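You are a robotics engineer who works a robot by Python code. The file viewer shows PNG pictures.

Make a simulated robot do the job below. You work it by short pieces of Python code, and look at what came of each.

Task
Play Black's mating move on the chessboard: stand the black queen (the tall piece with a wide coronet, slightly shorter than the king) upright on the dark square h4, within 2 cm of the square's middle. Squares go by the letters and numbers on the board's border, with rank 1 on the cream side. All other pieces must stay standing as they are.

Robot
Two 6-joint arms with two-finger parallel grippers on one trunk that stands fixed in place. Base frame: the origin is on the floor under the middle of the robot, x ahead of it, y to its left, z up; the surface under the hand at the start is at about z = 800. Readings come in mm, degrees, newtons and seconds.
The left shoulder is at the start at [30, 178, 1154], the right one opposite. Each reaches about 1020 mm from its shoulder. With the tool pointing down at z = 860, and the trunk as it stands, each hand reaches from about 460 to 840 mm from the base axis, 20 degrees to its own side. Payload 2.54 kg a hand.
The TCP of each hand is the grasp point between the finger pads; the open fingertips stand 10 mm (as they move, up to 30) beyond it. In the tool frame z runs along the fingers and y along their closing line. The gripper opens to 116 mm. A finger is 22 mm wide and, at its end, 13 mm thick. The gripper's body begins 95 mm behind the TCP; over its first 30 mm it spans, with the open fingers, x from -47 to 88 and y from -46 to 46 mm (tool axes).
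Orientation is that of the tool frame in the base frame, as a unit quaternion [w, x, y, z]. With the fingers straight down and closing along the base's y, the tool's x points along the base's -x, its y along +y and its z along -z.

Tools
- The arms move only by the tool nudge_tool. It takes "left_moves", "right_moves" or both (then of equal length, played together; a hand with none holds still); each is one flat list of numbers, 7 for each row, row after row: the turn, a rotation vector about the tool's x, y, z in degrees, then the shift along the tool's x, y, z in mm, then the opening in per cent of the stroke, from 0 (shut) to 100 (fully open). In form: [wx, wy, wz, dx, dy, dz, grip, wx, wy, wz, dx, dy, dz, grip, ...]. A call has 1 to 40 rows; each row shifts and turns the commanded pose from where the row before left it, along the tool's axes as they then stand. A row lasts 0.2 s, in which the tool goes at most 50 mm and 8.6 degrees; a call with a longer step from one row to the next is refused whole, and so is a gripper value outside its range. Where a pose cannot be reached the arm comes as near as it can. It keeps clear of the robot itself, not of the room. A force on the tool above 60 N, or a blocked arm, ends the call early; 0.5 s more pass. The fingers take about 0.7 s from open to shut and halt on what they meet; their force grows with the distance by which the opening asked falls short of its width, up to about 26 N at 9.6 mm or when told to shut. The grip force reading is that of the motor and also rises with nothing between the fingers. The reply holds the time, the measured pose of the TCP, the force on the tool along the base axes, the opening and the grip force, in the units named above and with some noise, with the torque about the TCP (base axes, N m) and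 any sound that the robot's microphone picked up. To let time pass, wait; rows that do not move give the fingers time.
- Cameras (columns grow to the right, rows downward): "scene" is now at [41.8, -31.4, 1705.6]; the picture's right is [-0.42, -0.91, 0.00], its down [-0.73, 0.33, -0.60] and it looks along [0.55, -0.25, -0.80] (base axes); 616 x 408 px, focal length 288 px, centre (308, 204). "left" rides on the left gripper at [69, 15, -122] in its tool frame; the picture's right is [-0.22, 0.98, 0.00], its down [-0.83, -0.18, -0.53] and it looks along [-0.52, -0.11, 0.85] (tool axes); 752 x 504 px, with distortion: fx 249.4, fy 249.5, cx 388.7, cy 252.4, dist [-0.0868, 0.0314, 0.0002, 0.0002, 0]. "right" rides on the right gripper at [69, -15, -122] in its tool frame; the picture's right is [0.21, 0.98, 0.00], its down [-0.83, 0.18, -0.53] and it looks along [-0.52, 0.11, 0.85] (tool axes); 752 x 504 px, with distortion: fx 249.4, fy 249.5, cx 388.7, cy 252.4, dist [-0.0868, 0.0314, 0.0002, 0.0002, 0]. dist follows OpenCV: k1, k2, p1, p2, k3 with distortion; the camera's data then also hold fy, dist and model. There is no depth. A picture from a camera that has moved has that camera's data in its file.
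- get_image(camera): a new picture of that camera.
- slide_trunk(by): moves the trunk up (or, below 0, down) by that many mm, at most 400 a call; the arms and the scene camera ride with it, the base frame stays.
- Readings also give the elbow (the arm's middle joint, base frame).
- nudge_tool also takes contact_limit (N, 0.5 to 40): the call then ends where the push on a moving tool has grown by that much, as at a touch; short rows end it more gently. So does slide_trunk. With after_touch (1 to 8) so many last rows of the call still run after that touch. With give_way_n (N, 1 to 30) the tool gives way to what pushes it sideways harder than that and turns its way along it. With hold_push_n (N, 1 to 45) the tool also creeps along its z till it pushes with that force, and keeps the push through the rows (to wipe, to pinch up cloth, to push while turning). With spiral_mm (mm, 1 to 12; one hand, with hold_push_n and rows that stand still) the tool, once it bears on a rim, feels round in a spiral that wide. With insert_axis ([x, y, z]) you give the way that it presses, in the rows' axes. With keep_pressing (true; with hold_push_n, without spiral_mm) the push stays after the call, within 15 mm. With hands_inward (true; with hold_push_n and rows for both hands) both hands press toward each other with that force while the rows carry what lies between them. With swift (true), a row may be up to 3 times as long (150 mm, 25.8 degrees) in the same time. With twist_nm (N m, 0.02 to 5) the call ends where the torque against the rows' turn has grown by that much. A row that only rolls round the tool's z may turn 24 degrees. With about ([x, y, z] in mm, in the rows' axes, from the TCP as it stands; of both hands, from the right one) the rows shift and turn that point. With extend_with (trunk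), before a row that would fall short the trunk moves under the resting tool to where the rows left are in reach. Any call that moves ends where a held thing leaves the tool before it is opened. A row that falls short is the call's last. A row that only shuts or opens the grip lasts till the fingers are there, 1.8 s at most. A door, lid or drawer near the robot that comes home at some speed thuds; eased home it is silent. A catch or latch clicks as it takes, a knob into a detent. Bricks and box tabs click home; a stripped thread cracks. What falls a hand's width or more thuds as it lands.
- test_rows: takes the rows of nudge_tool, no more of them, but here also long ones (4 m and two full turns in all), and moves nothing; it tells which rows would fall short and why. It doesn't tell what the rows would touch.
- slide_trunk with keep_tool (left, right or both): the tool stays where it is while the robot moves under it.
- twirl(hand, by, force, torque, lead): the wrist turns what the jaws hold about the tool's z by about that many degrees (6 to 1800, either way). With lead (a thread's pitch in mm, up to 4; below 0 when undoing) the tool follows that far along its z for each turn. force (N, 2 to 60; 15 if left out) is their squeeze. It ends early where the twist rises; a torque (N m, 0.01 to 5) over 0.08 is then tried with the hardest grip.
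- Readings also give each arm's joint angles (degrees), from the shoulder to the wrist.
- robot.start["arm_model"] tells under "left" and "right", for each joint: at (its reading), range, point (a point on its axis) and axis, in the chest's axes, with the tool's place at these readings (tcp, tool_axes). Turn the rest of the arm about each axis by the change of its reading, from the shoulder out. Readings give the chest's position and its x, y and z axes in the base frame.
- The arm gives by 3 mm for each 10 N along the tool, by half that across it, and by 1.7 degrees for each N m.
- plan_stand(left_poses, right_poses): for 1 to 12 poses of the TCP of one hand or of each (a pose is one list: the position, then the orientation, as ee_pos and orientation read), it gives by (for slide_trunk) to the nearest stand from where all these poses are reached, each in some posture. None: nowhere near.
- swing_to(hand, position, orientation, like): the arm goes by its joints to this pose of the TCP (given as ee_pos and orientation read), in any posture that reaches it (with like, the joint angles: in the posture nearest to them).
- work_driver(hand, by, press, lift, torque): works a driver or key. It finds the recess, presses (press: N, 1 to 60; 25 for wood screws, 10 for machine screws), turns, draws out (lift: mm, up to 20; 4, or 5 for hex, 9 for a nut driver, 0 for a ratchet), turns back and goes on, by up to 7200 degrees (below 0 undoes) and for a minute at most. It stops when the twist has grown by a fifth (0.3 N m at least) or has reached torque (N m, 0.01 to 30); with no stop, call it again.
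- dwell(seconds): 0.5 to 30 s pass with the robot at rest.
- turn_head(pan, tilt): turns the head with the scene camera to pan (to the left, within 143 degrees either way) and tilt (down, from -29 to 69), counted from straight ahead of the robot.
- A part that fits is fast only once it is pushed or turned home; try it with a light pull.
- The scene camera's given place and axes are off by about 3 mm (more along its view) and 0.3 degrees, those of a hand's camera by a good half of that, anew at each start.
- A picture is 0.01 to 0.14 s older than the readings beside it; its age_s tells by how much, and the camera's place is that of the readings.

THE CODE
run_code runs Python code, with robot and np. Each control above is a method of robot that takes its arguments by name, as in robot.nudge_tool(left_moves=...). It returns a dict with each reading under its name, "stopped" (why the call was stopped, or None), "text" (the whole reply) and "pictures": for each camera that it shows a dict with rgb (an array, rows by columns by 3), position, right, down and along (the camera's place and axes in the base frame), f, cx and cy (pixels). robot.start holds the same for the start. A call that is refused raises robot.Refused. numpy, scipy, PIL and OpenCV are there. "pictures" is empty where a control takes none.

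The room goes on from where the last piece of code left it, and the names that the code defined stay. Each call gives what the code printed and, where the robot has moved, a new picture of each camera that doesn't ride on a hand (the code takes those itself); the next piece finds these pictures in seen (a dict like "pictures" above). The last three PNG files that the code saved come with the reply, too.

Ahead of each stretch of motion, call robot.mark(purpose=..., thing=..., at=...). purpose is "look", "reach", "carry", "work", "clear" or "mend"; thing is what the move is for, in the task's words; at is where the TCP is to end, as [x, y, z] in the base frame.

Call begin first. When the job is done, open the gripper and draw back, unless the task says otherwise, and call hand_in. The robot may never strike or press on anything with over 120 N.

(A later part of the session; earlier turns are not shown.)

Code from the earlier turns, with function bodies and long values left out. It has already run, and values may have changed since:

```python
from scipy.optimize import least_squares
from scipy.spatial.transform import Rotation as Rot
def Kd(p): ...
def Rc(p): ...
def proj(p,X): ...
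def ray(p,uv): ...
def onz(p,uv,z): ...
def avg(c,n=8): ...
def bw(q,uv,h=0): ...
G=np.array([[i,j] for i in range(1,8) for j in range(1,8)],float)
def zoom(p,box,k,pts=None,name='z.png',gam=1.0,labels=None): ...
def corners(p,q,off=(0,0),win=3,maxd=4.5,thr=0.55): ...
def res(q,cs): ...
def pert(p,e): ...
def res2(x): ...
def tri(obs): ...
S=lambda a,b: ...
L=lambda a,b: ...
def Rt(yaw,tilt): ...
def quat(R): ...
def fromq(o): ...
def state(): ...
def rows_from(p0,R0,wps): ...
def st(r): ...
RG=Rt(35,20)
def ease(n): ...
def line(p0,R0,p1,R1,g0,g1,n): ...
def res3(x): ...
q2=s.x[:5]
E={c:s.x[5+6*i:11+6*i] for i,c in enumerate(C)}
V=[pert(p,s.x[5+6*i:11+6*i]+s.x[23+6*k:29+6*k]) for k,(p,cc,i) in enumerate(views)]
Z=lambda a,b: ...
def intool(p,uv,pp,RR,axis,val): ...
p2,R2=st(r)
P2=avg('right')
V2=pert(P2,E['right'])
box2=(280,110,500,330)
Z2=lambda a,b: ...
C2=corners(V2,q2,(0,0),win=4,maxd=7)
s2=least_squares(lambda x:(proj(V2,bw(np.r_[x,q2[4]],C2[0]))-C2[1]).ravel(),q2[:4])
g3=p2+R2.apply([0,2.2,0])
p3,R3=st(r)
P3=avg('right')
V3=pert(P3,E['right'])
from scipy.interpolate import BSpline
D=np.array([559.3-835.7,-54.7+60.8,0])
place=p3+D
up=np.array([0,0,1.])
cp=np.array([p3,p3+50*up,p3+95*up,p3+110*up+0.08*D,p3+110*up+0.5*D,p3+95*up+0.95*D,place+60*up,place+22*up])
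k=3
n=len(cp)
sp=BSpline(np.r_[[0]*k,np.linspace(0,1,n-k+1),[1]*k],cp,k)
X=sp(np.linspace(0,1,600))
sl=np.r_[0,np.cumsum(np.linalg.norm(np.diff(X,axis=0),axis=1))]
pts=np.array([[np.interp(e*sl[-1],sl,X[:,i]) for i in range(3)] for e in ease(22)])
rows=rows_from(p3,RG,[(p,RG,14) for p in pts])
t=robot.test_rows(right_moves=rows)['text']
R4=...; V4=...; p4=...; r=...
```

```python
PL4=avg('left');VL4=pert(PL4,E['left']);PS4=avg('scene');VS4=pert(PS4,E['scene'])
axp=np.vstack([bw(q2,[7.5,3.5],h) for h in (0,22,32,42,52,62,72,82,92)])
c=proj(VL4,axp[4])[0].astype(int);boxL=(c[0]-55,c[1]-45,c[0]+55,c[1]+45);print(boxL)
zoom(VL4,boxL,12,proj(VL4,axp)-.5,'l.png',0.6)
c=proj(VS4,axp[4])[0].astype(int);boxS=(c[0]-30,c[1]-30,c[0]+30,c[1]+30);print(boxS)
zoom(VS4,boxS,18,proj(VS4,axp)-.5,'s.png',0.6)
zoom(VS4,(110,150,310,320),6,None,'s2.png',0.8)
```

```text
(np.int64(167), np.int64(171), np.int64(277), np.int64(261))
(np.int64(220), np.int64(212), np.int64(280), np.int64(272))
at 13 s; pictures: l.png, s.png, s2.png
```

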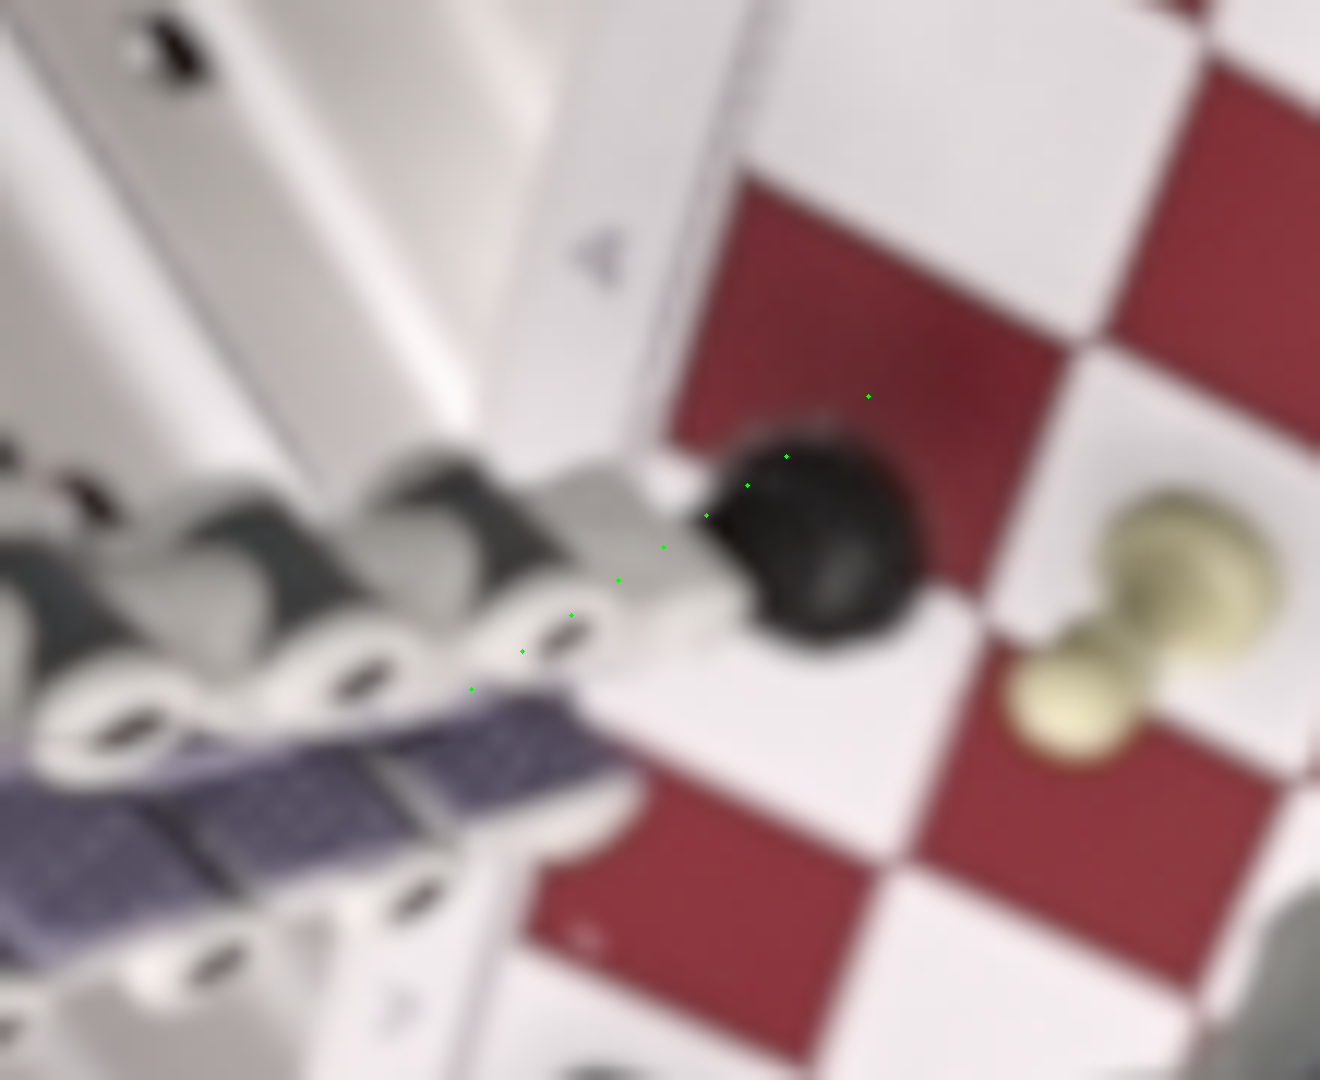

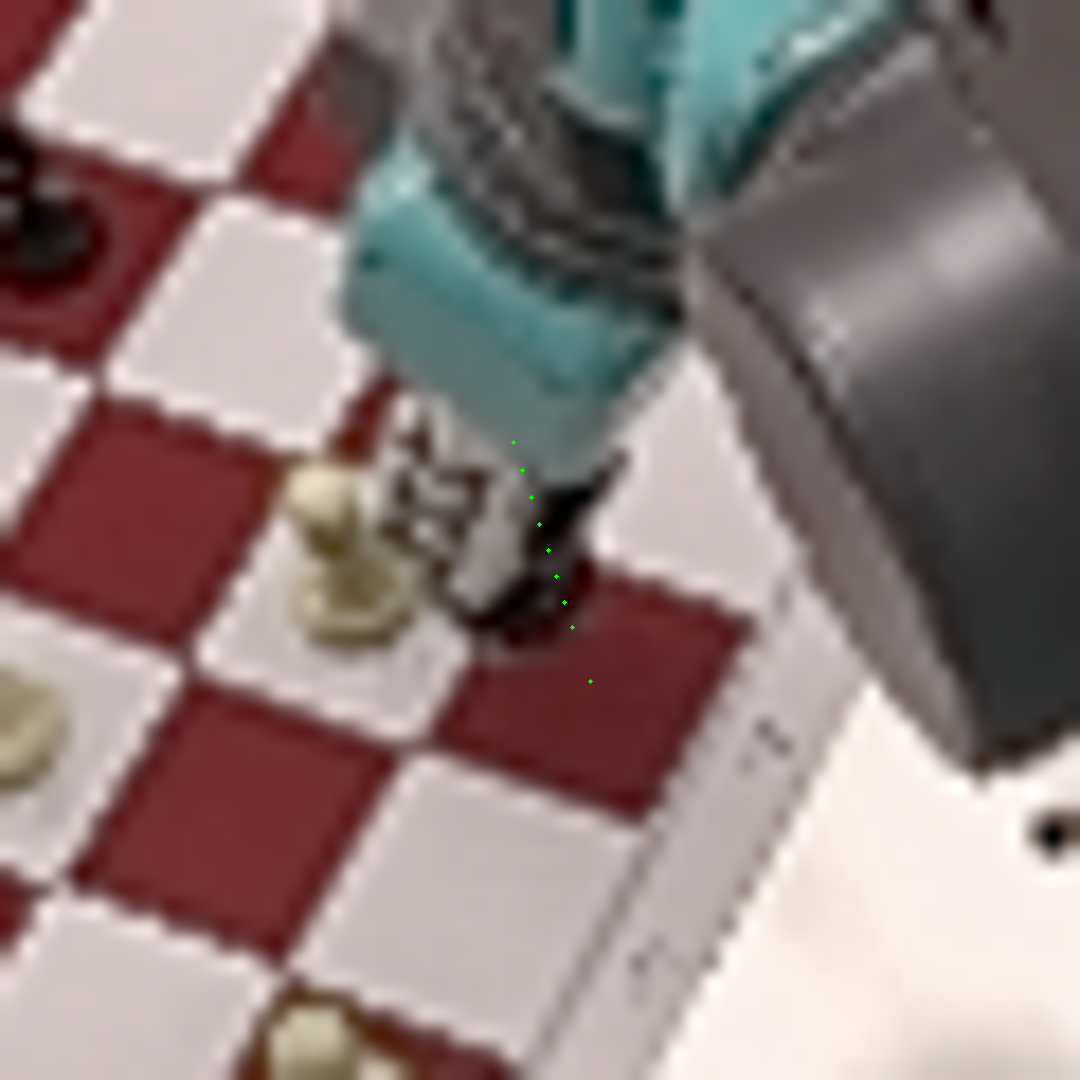

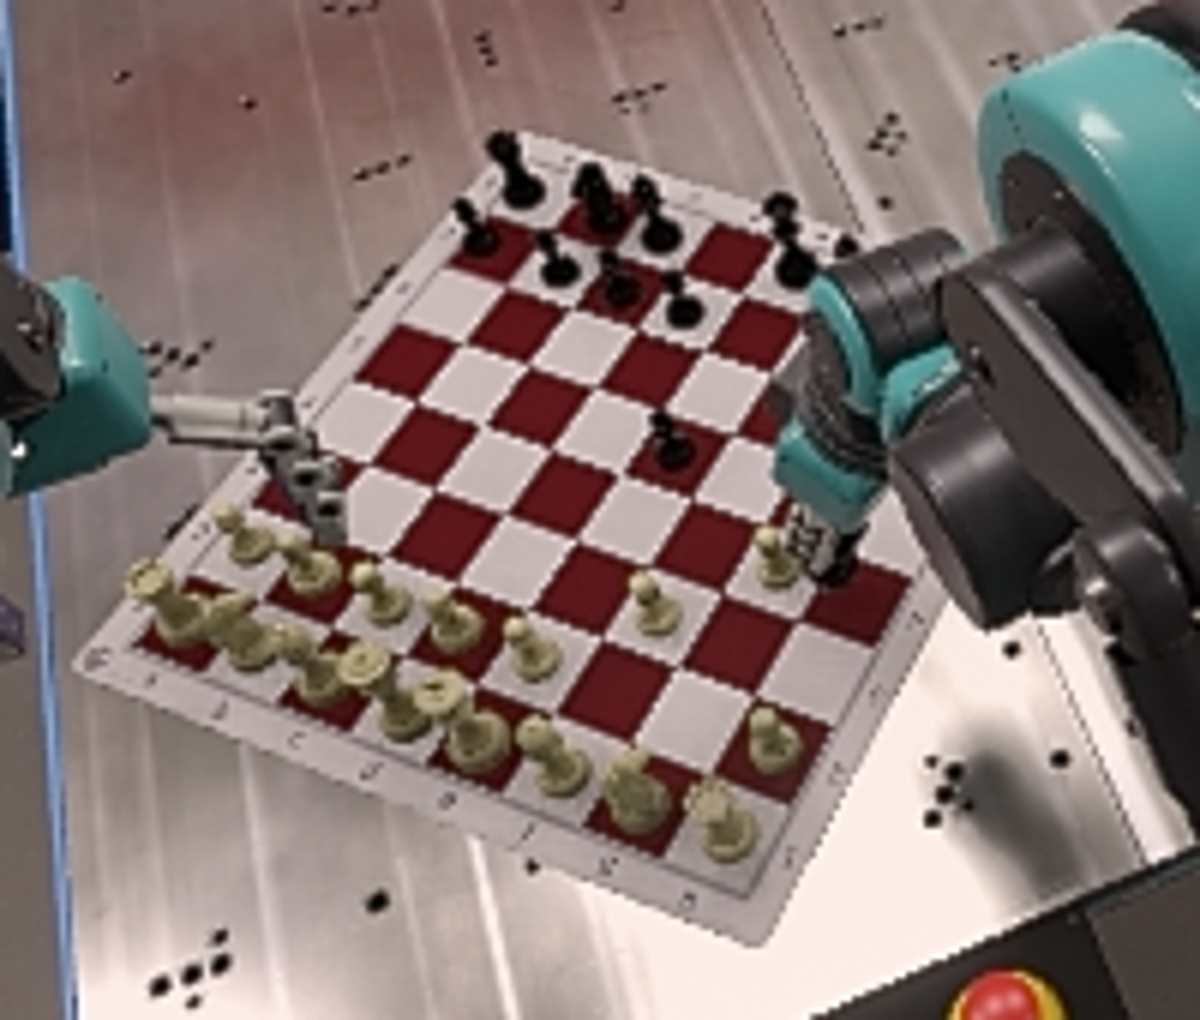

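```python
def refine(p,win=3,maxd=5):
    cc=corners(p,q2,(0,0),win=win,maxd=maxd)
    s=least_squares(lambda e:np.r_[(proj(pert(p,e),bw(q2,cc[0]))-cc[1]).ravel()/0.2,e/np.array([1,1,1,.2,.2,.2])],np.zeros(6))
    print(len(cc[0]),s.x.round(2),np.std(s.fun).round(2)); return pert(p,s.x)
W4=refine(V4,4);WL4=refine(VL4);WS4=refine(VS4);W3=refine(V3,4,7);W2=refine(V2,4,7);W1=refine(V[3],4)
L4=lambda a,b:np.array([a,b])/12+boxL[:2]; S4=lambda a,b:np.array([a,b])/18+boxS[:2]
B,e=tri([(W4,Z2(658,468)),(WL4,L4(820,542)),(WS4,S4(520,590))]);print('base',B,e,R4.inv().apply(B-p4))
print('before: coronet',tri([(V[0],S(522,305)),(V[1],L(420,668)),(W1,Z(622,555)),(W2,Z2(660,762))]))
print('before: collar',tri([(V[0],S(540,372)),(V[1],L(467,555)),(W1,Z(639,443)),(W2,Z2(673,612))]))
zoom(W4,(355,155,425,255),13,None,'z.png',0.45)
zoom(W3,(355,155,425,255),13,None,'z3.png',0.45)
```

```text
14 [-0.59 -1.   -0.03 -0.01  0.06 -0.06] 0.56
28 [-0.16 -0.24 -0.01 -0.02  0.03  0.  ] 0.36
21 [ 0.07 -0.04  0.17 -0.01 -0.    0.02] 0.55
17 [-0.75 -1.01  0.76  0.05 -0.05 -0.07] 0.6
16 [-2.    2.58 -1.36  0.56 -0.16 -0.07] 2.57
20 [-0.07 -0.17  0.03 -0.02  0.01  0.02] 0.67
base [568.5 -48.4 830.5] [array([ 0.64, -0.85]), array([ 0.12, -0.84]), array([-0.11, -0.61])] [ 9.25060527 -1.09833701 70.81574654]
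before: coronet (array([837.2, -61.4, 869.5]), [array([0.03, 0.14]), array([0.02, 0.59]), array([0.1, 0.7]), array([ 0.36, -1.94])])
before: collar (array([837.3, -61.3, 847.6]), [array([0.2 , 0.11]), array([0.04, 0.1 ]), array([-0.36,  1.52]), array([ 0.73, -1.14])])
at 13 s; pictures: z.png, z3.png
```

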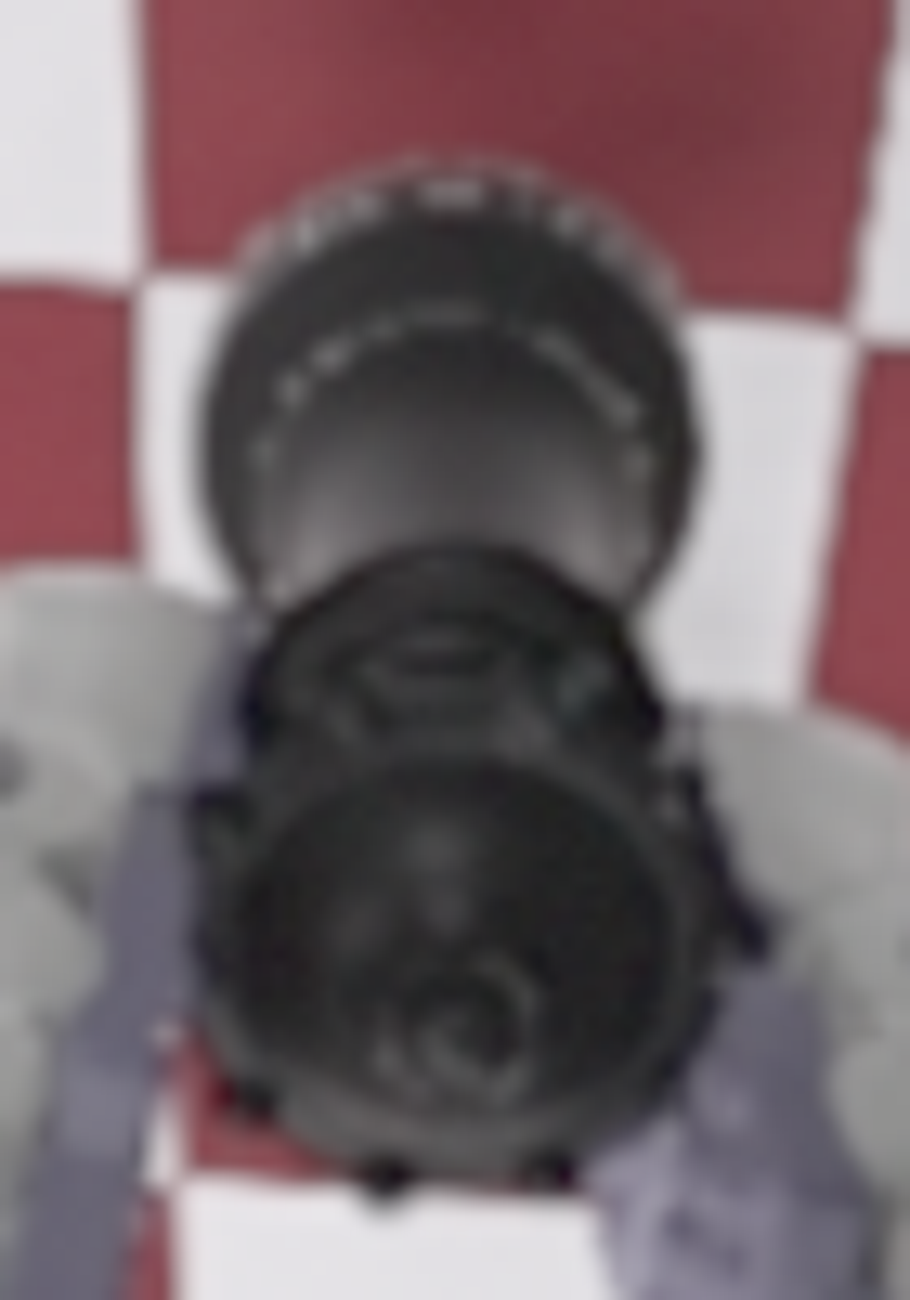

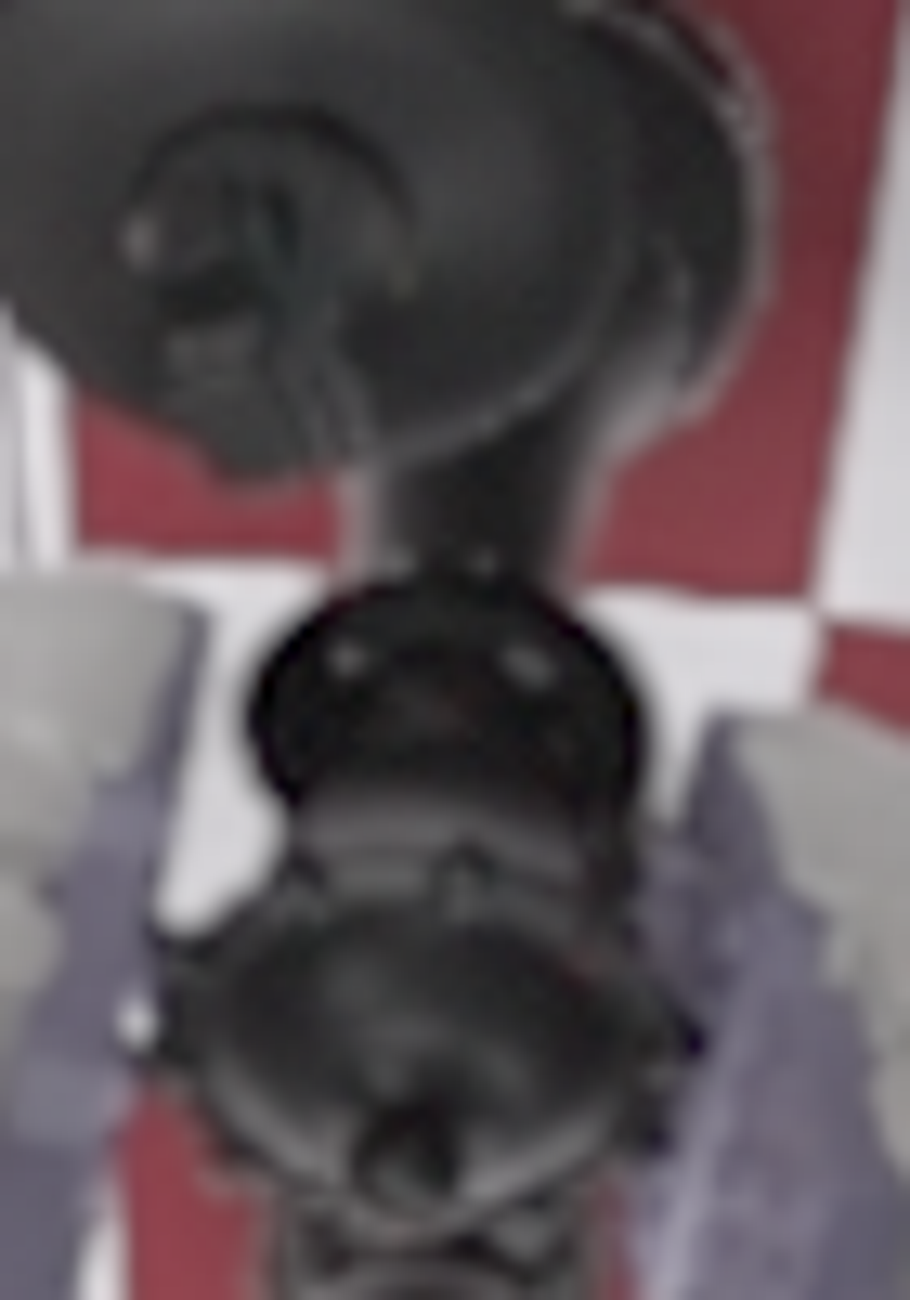

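```python
Z4=lambda a,b:np.array([a,b])/13+[355,155]
# heights of features from the upright view
def hfit(p,uv,xy):
    s=least_squares(lambda h:proj(p,[[*xy,q2[2]+h[0]]])[0]-uv,[50.]);return s.x[0].round(1),s.fun.round(1)
xy=[837.0,-61.4]
for nm,p,uv in [('finial3',W3,Z4(408,1155)),('finial1',W1,Z(622,588)),('rim3',W3,Z4(420,1030)),('rim1',W1,Z(622,555)),('collar3',W3,Z4(448,725)),('collar1',W1,Z(639,443))]: print(nm,hfit(p,uv,xy))
print('finial tri',tri([(W3,Z4(408,1155)),(W1,Z(622,588))]))
print('base edge',onz(W3,[Z4(775,240)],q2[2]+4)[0][:2]-xy, onz(W1,[Z(766,275)],q2[2]+4)[0][:2]-xy)
def axis(x): 
    d=np.array([np.tan(np.radians(x[3])),np.tan(np.radians(x[4])),1]);d/=np.linalg.norm(d)
    return Rot.from_euler('z',35,degrees=True).apply(d)
def ring(x,h,rad,n=180):
    d=axis(x);u=np.cross(d,[0,1,0]);u/=np.linalg.norm(u);v=np.cross(d,u);t=np.linspace(0,2*np.pi,n,endpoint=False)
    return x[:3]+h*d+rad*(np.cos(t)[:,None]*u+np.sin(t)[:,None]*v)
for hf,hr,hc,hb in [(79,71,49,5),(77,70,49,6),(80,72,50,4)]:
    obs=[(W4,Z4(468,1030),hf),(W4,Z4(460,950),hr),(W4,Z4(455,725),hc),(W4,Z4(451,435),hb),(WL4,L4(820,542),hb),(WS4,S4(520,590),hb)]
    s=least_squares(lambda x:np.concatenate([proj(p,x[:3]+h*axis(x))[0]-uv for p,uv,h in obs]),[568,-48,826,-18,0])
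    print(s.x.round(1),s.fun.round(1))
    if hf==79: xq=s.x
pts=np.vstack([ring(xq,h,rad,40) for h,rad in [(0,15.5),(7,15.5),(49,10.2),(71,12)]])
zoom(W4,(355,155,425,255),13,proj(W4,pts)-.5,'z.png',0.45)
zoom(WL4,boxL,12,proj(WL4,pts)-.5,'l.png',0.6)
x3=np.array([*xy,q2[2],0,0]);pts=np.vstack([ring(x3,h,rad,40) for h,rad in [(0,15.5),(7,15.5),(49,10.2),(71,12)]])
zoom(W3,(355,155,425,255),13,proj(W3,pts)-.5,'z3.png',0.45)
```

```text
finial3 (np.float64(77.0), array([-1.7, -0.2]))
finial1 (np.float64(76.2), array([-0.2, -0. ]))
rim3 (np.float64(69.5), array([-1.6, -0.2]))
rim1 (np.float64(70.1), array([0.4, 0. ]))
collar3 (np.float64(49.1), array([-1.2, -0.1]))
collar1 (np.float64(47.0), array([-0.1, -0. ]))
finial tri (array([834.7, -62.7, 877.9]), [array([-0.63,  0.04]), array([ 0.45, -0.03])])
base edge [-11.06415205  12.99224356] [-11.1378925   10.72543317]
[570.5 -47.6 826.7 -19.2   0.3] [-0.3  0.3  0.2 -0.6  0.2  0.5 -0.1 -0.2  0.  -0.3 -0.2 -0.9]
[570.6 -47.6 825.6 -18.    0.7] [-0.3 -0.2  0.2 -0.3  0.2  1.  -0.1 -0.4 -0.  -0.3 -0.2 -0.9]
[570.2 -47.7 827.6 -20.    0.1] [-0.3  0.2  0.2 -0.6  0.2  0.7 -0.1 -0.3  0.  -0.3 -0.2 -0.9]
at 13 s; pictures: z.png, l.png, z3.png
```

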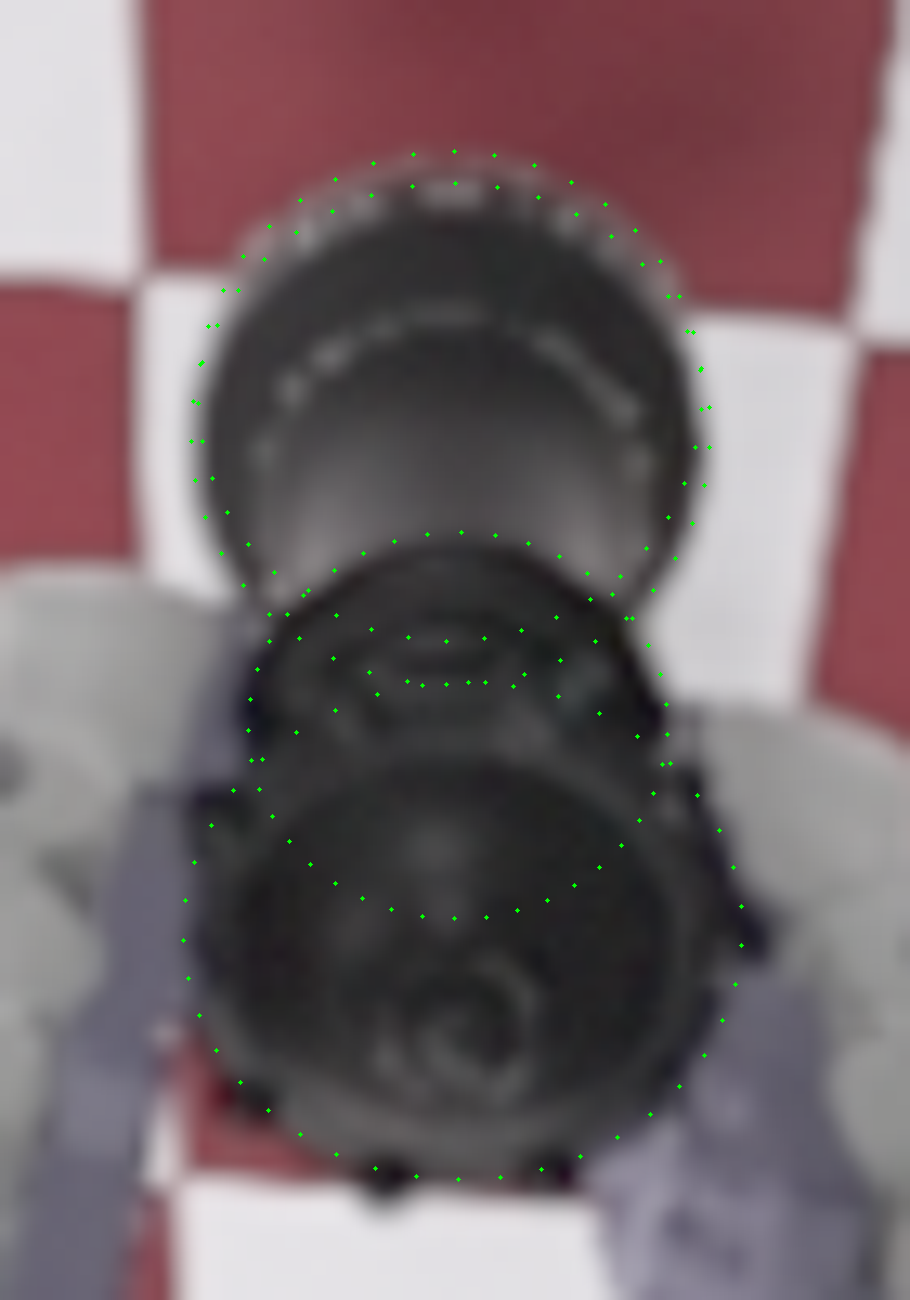

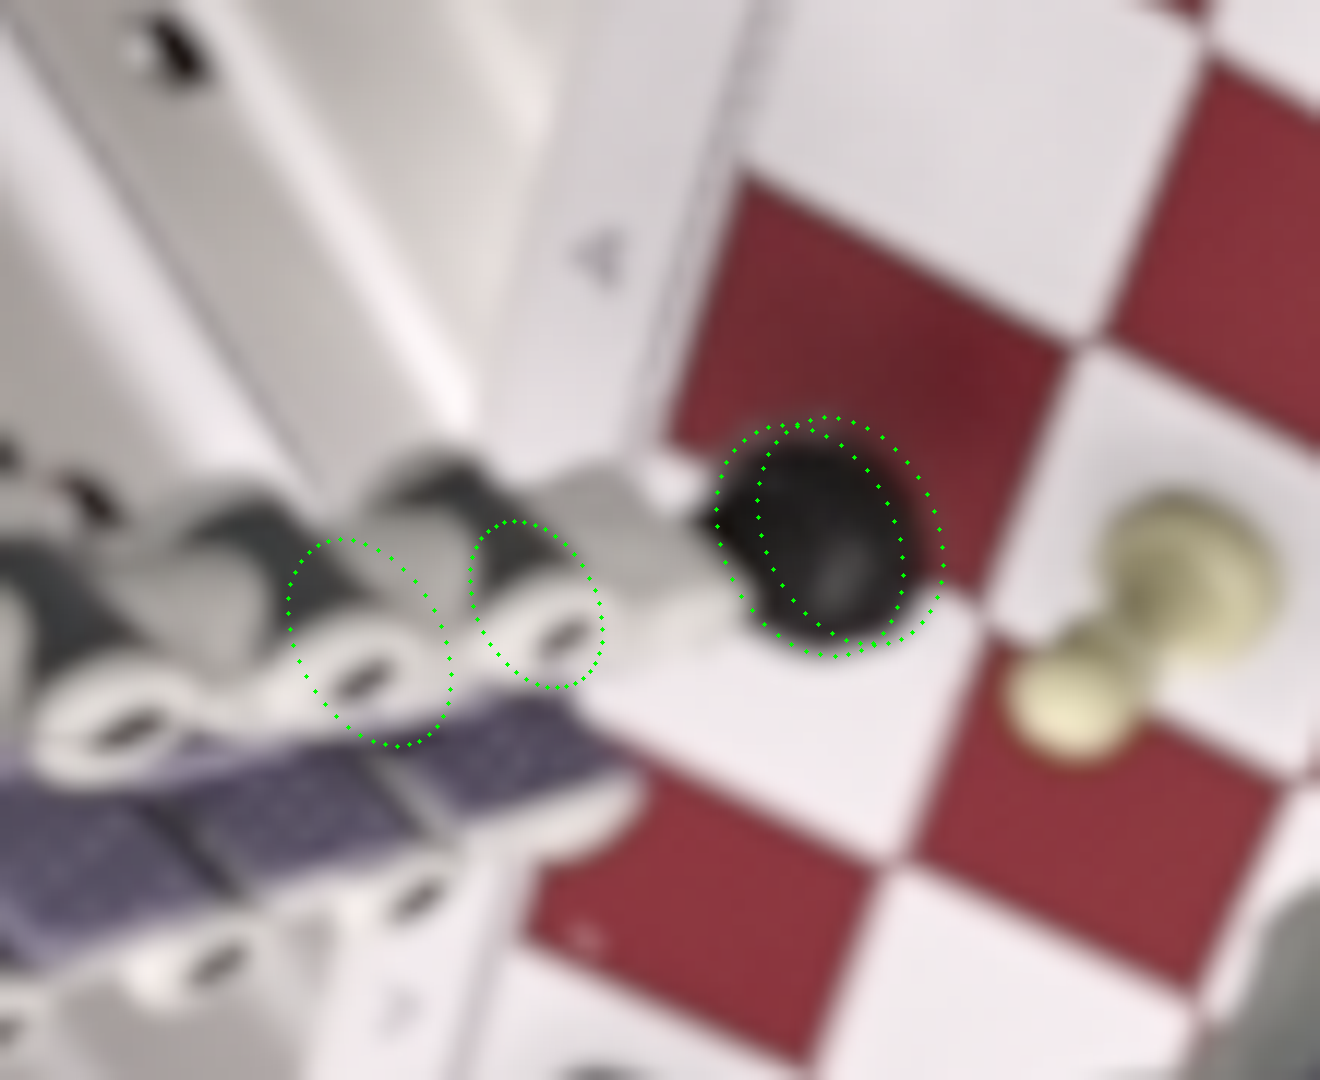

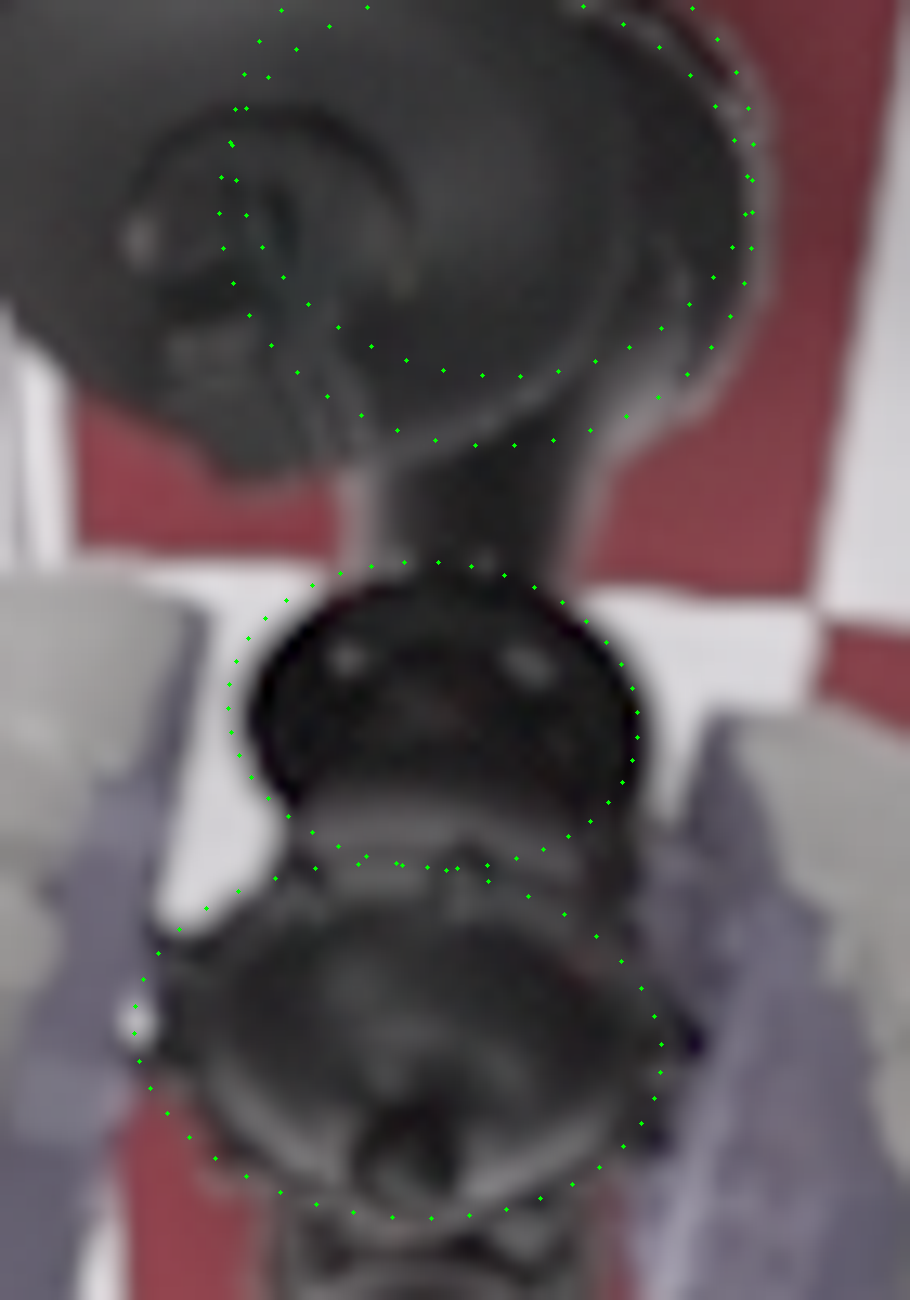

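```python
B0=np.array([570.2,-47.9,827.5]); bt=RG.inv().apply(B0-p4); print(bt)
RP=Rt(35,1.5); H4=bw(q2,[7.5,3.5])[0]
w=[(b-R.apply(bt),R,14) for b,R,_ in line(B0,RG,H4+8*up,RP,14,14,8)]
rows=rows_from(p4,RG,w)
t=robot.test_rows(right_moves=rows)['text'];print(t,w[-1][0])
if 'every row' in t:
    robot.mark(purpose='carry',thing='black queen',at=[float(v) for v in H4-RP.apply(bt)])
    r=robot.nudge_tool(right_moves=rows); print(r['text'])
    p5,R5=st(r)
    W5=refine(pert(avg('right'),E['right']),4);WL5=refine(pert(avg('left'),E['left']))
    x5=np.array([*(p5+R5.apply(bt)),0,0]);print(x5);pts=np.vstack([ring(x5,h,rad,40) for h,rad in [(0,15.5),(7,15.5),(49,10.2),(70,12)]])
    zoom(W5,(340,145,440,255),11,proj(W5,pts)-.5,'z.png',0.45)
    zoom(WL5,boxL,12,proj(WL5,pts)-.5,'l.png',0.6)
```

```text
[ 8.66024521 -1.69821181 74.21365258]
every row is in reach [564.53510117 -49.74551648 881.14155028]
time_s: 14.9
left_ee_pos: [538.2, 210.3, 1071.4]
left_orientation: [-0.001, -0.001, 1.0, 0.0]
left_ft_force: [-0.1, 0.2, 0.2]
left_moment: [-0.02, -0.02, 0.05]
left_width: 116.0
left_gripper_force: 0.1
left_joint angles: [3.6, 20.5, 0.0, 120.6, 0.0, 89.9, -3.6]
left_elbow: [153.3, 186.8, 1486.7]
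right_ee_pos: [564.0, -48.8, 880.7]
right_orientation: [0.014, -0.301, 0.953, 0.003]
right_ft_force: [0.8, 0.2, 0.1]
right_moment: [0.0, -0.03, 0.01]
right_width: 20.9
right_gripper_force: 9.6
right_joint angles: [-13.3, 46.2, 0.0, 145.6, 0.5, 88.2, -21.9]
right_elbow: [277.7, -117.6, 1397.7]
right joints allow a turn about the tool's z of: [190.0, -150.0]
trunk travel left (down, up): [-202.0, 338.0]
chest position: [3.0, 0.3, 1153.1]
chest axes: [[1.0, 0.0, -0.0033], [0.0, 1.0, -0.0005], [0.0033, 0.0005, 1.0]]
head pan, tilt: [-24.7, 52.9]
14 [-0.07 -0.84  2.01  0.04  0.21  0.04] 0.68
27 [ 0.08 -1.29  0.26 -0.03  0.06 -0.01] 0.4
[559.73743929 -54.1119022  806.27443805   0.           0.        ]
at 15 s; pictures: scene, z.png, l.png
```

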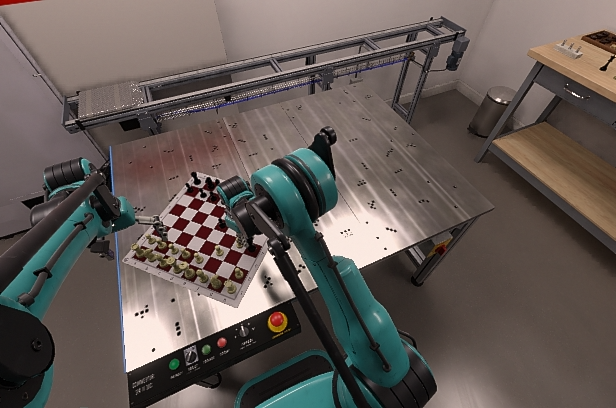

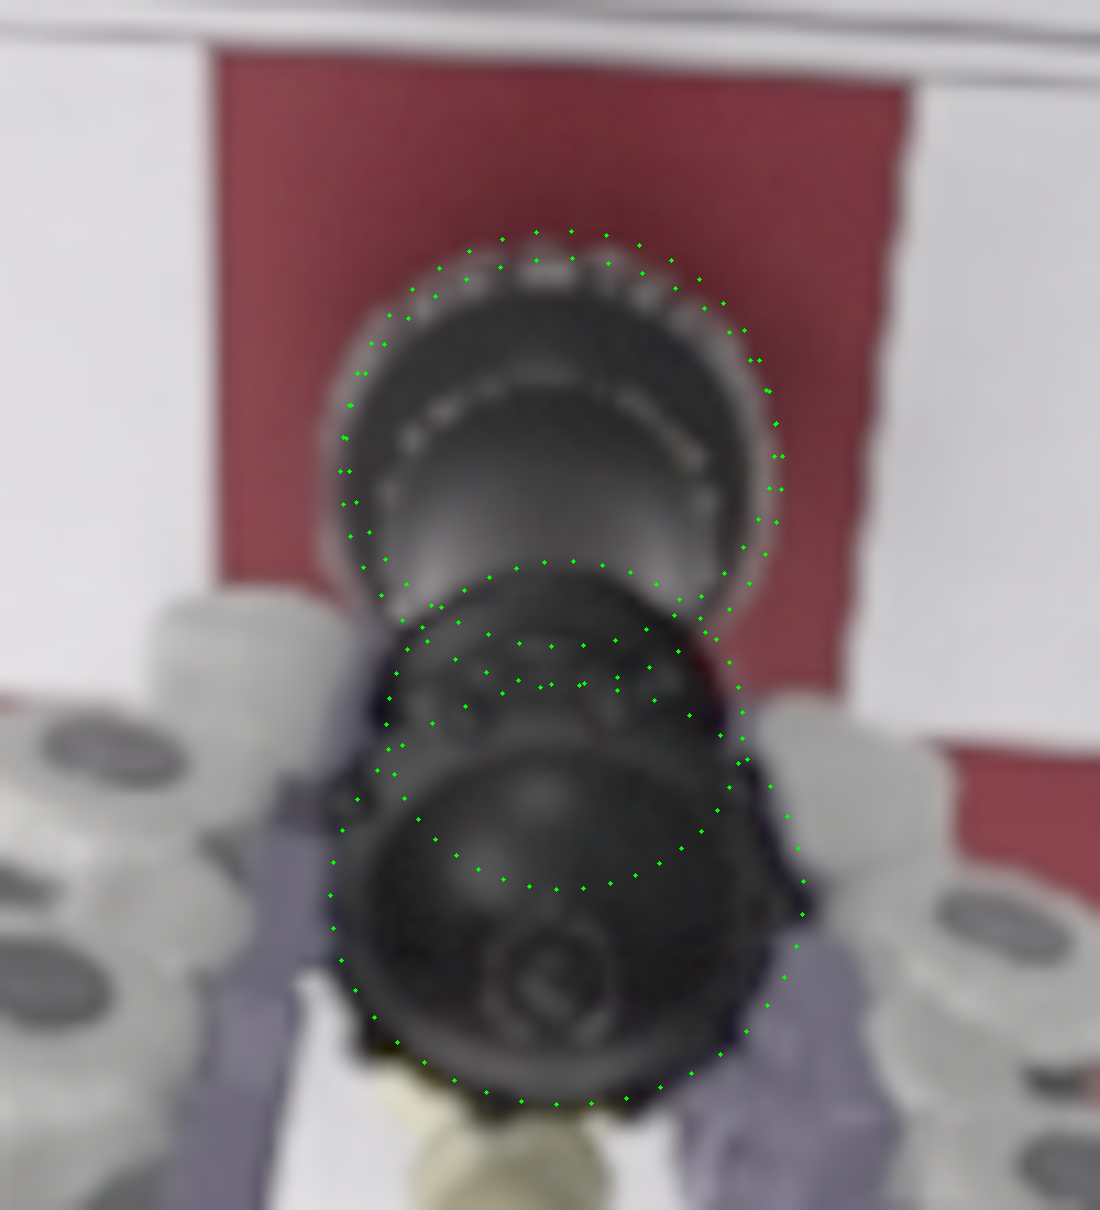

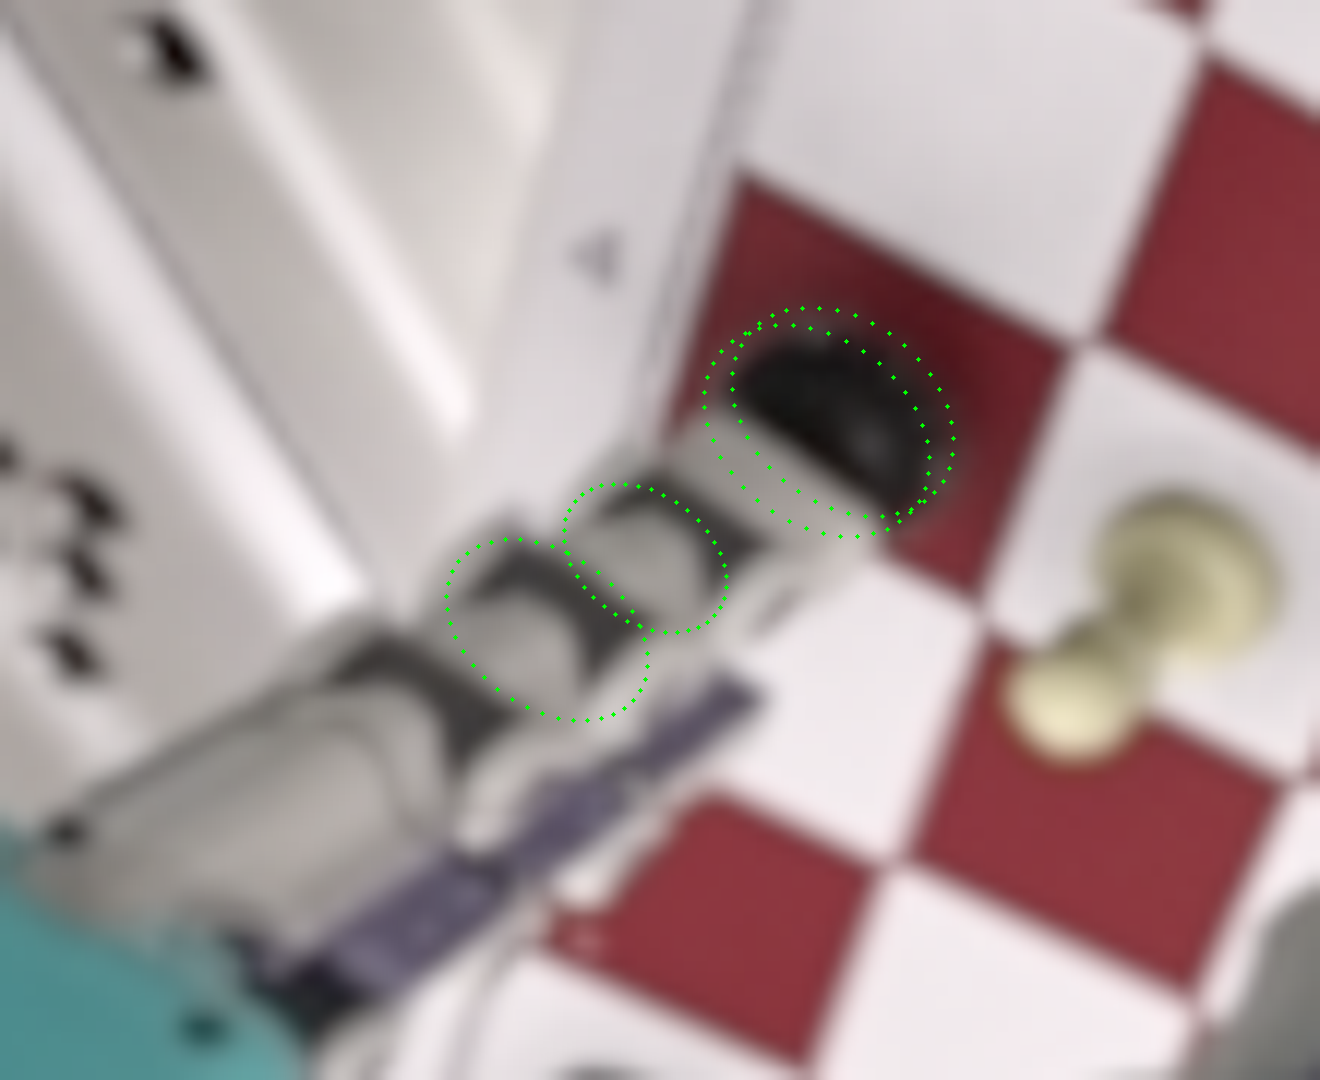

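```python
robot.mark(purpose='carry',thing='black queen',at=[float(v) for v in p5-8*up])
dz=np.cumsum([2,2,1.5,1,1,1,1,1,1,1])
r=robot.nudge_tool(right_moves=rows_from(p5,R5,[(p5-d*up,R5,14) for d in dz]),contact_limit=2.0); print(r['stopped']);print(r['text'])
p6,R6=st(r)
W6=refine(pert(avg('right'),E['right']),4);WL6=refine(pert(avg('left'),E['left']))
x6=np.array([*(p6+R6.apply(bt)),0,0]);print(x6);x6[2]=q2[2];pts=np.vstack([ring(x6,h,rad,40) for h,rad in [(0,15.5),(7,15.5),(49,10.2),(70,12)]])
zoom(W6,(340,145,440,255),11,proj(W6,pts)-.5,'z.png',0.45)
zoom(WL6,boxL,12,proj(WL6,pts)-.5,'l.png',0.6)
```

```text
stopped in row 8 (right hand): the force on the tool changed by as much as was asked; the commanded pose now lies on the row's line, as far along as the tool got
time_s: 16.9
left_ee_pos: [538.1, 210.2, 1071.4]
left_orientation: [-0.001, -0.001, 1.0, 0.0]
left_ft_force: [-0.1, -0.9, -0.9]
left_moment: [0.02, 0.01, -0.02]
left_width: 116.0
left_gripper_force: 0.0
left_joint angles: [3.6, 20.5, 0.0, 120.6, 0.0, 89.9, -3.6]
left_elbow: [152.3, 187.6, 1485.2]
right_ee_pos: [564.6, -50.7, 874.0]
right_orientation: [0.014, -0.301, 0.953, 0.002]
right_ft_force: [0.5, 0.1, -0.4]
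right_moment: [0.02, -0.01, -0.01]
right_width: 20.9
right_gripper_force: 9.5
right_joint angles: [-13.3, 47.2, 0.0, 146.5, 0.4, 88.3, -21.9]
right_elbow: [282.4, -120.3, 1394.6]
right joints allow a turn about the tool's z of: [190.0, -150.0]
trunk travel left (down, up): [-202.0, 338.0]
chest position: [2.9, 0.2, 1153.1]
chest axes: [[1.0, 0.0, -0.0032], [0.0, 1.0, -0.0005], [0.0032, 0.0005, 1.0]]
head pan, tilt: [-24.7, 52.9]
stopped in row 8 (right hand): the force on the tool changed by as much as was asked; the commanded pose now lies on the row's line, as far along as the tool got
15 [-0.16  0.06  0.38 -0.03  0.09 -0.03] 0.64
27 [ 0.13 -1.18  0.22 -0.03  0.06 -0.01] 0.42
[560.38213459 -56.15377141 799.58215275   0.           0.        ]
at 17 s; pictures: scene, z.png, l.png
```

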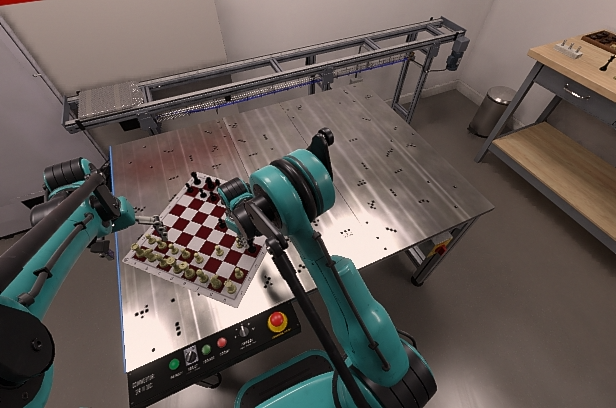

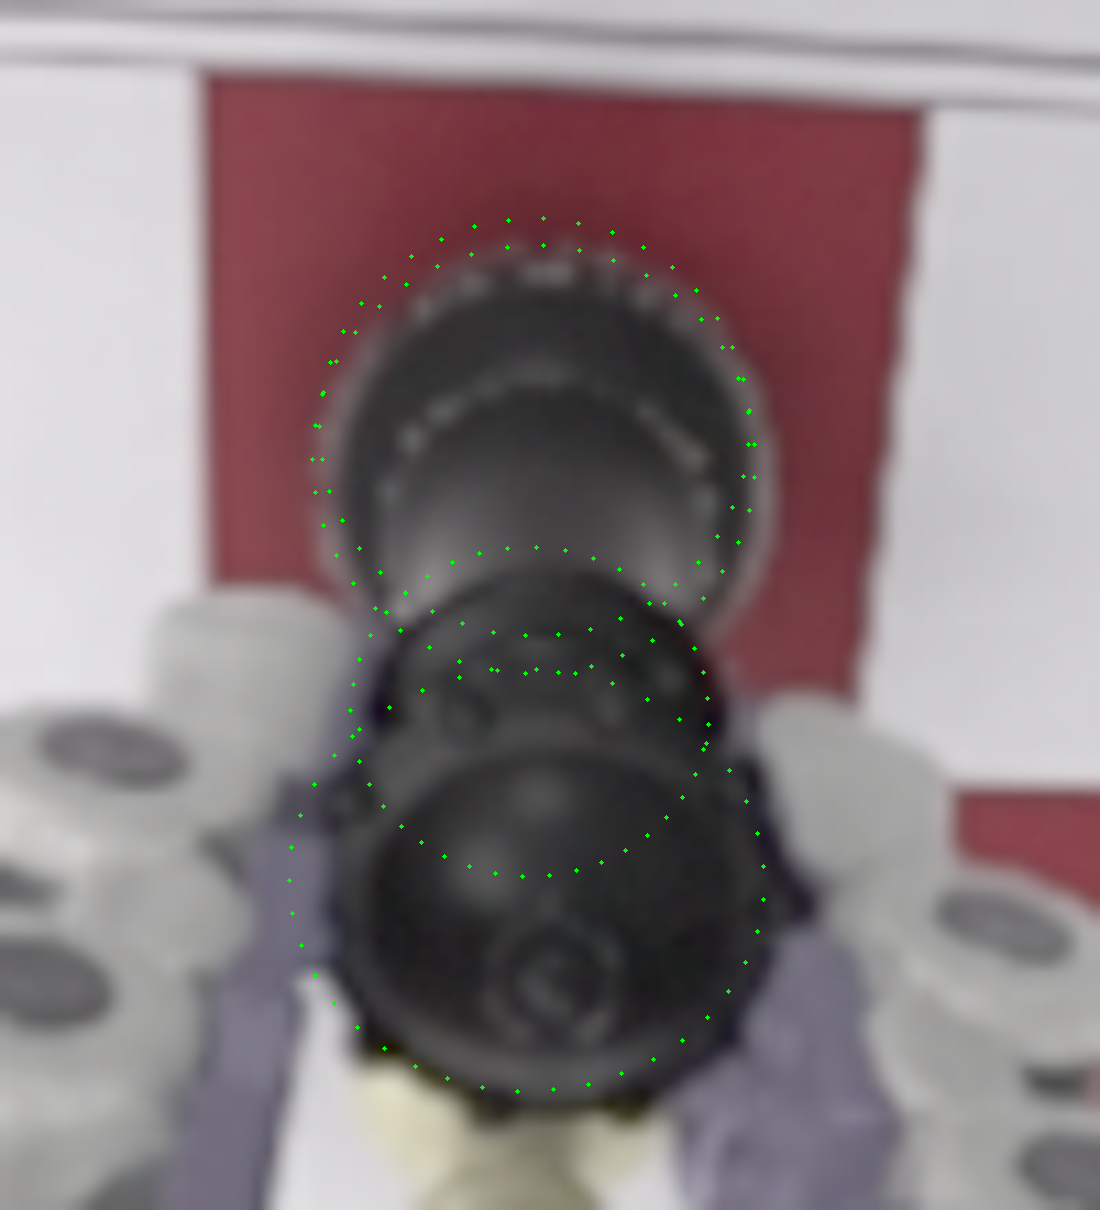

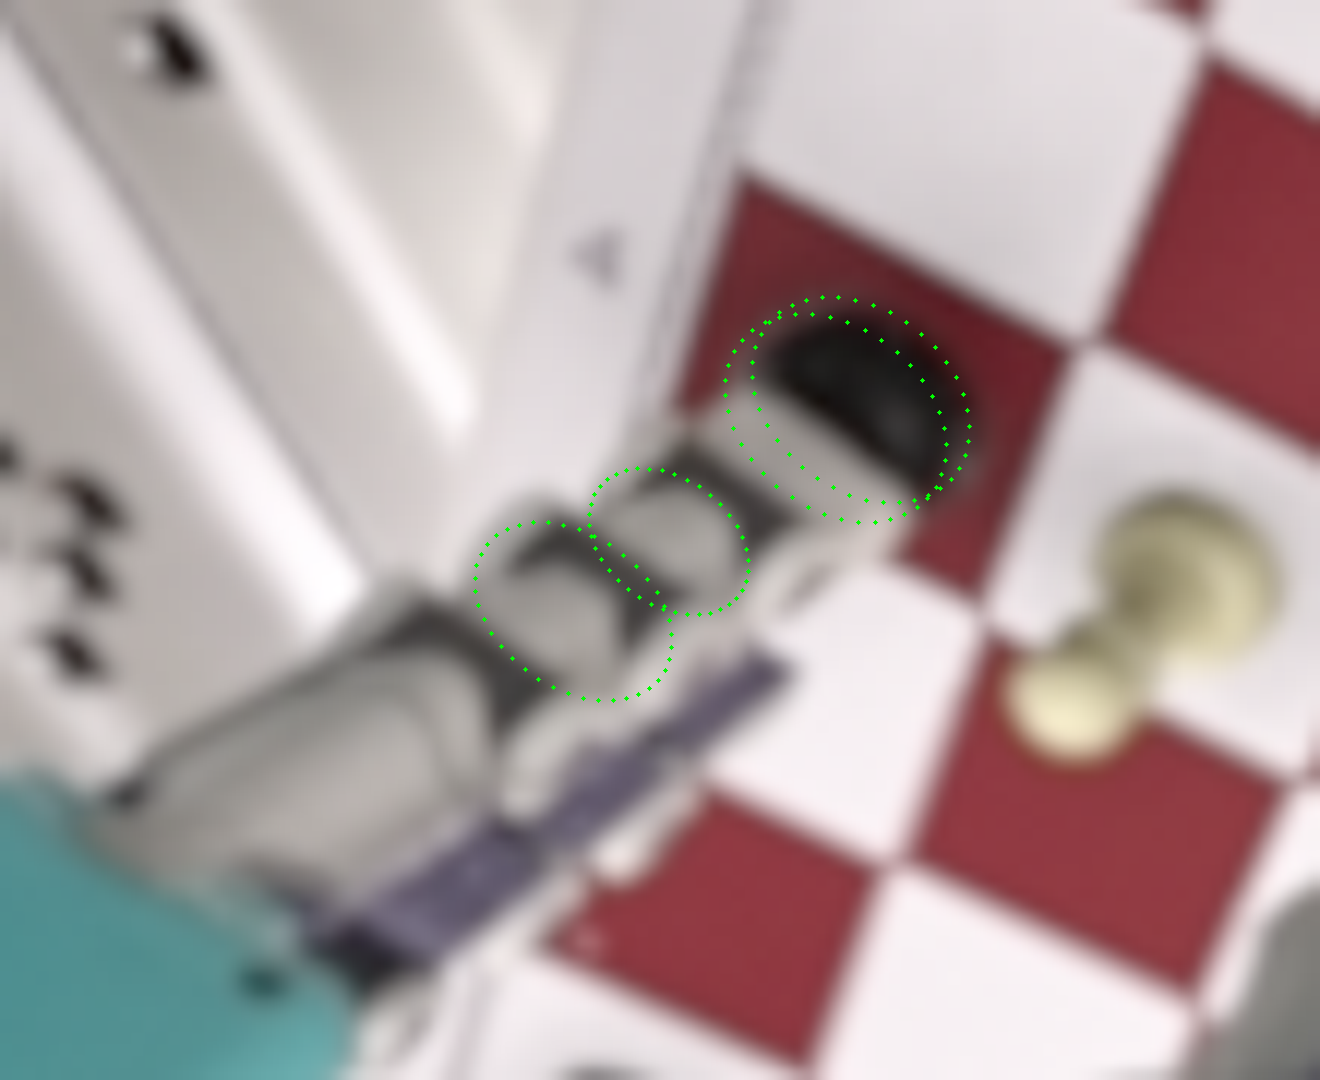

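```python
end=p6+140*up
robot.mark(purpose='clear',thing='black queen',at=[float(v) for v in end])
rows=[]
for gq in (18,21,24,28,35,44): rows+=[0,0,0,0,0,0,gq]
r=robot.nudge_tool(right_moves=rows); print(r['stopped'],r['right_ee_pos'],r['right_width'],r['right_ft_force'])
p7,R7=st(r)
W7=refine(pert(avg('right'),E['right']),4)
zoom(W7,box2,5,None,'z.png',0.6)
```

```text
None [564.5, -50.7, 874.0] 51.2 [0.2, 0.2, -0.3]
16 [ 0.24 -1.1   1.29  0.02  0.03  0.03] 0.55
at 19 s; pictures: scene, z.png
```

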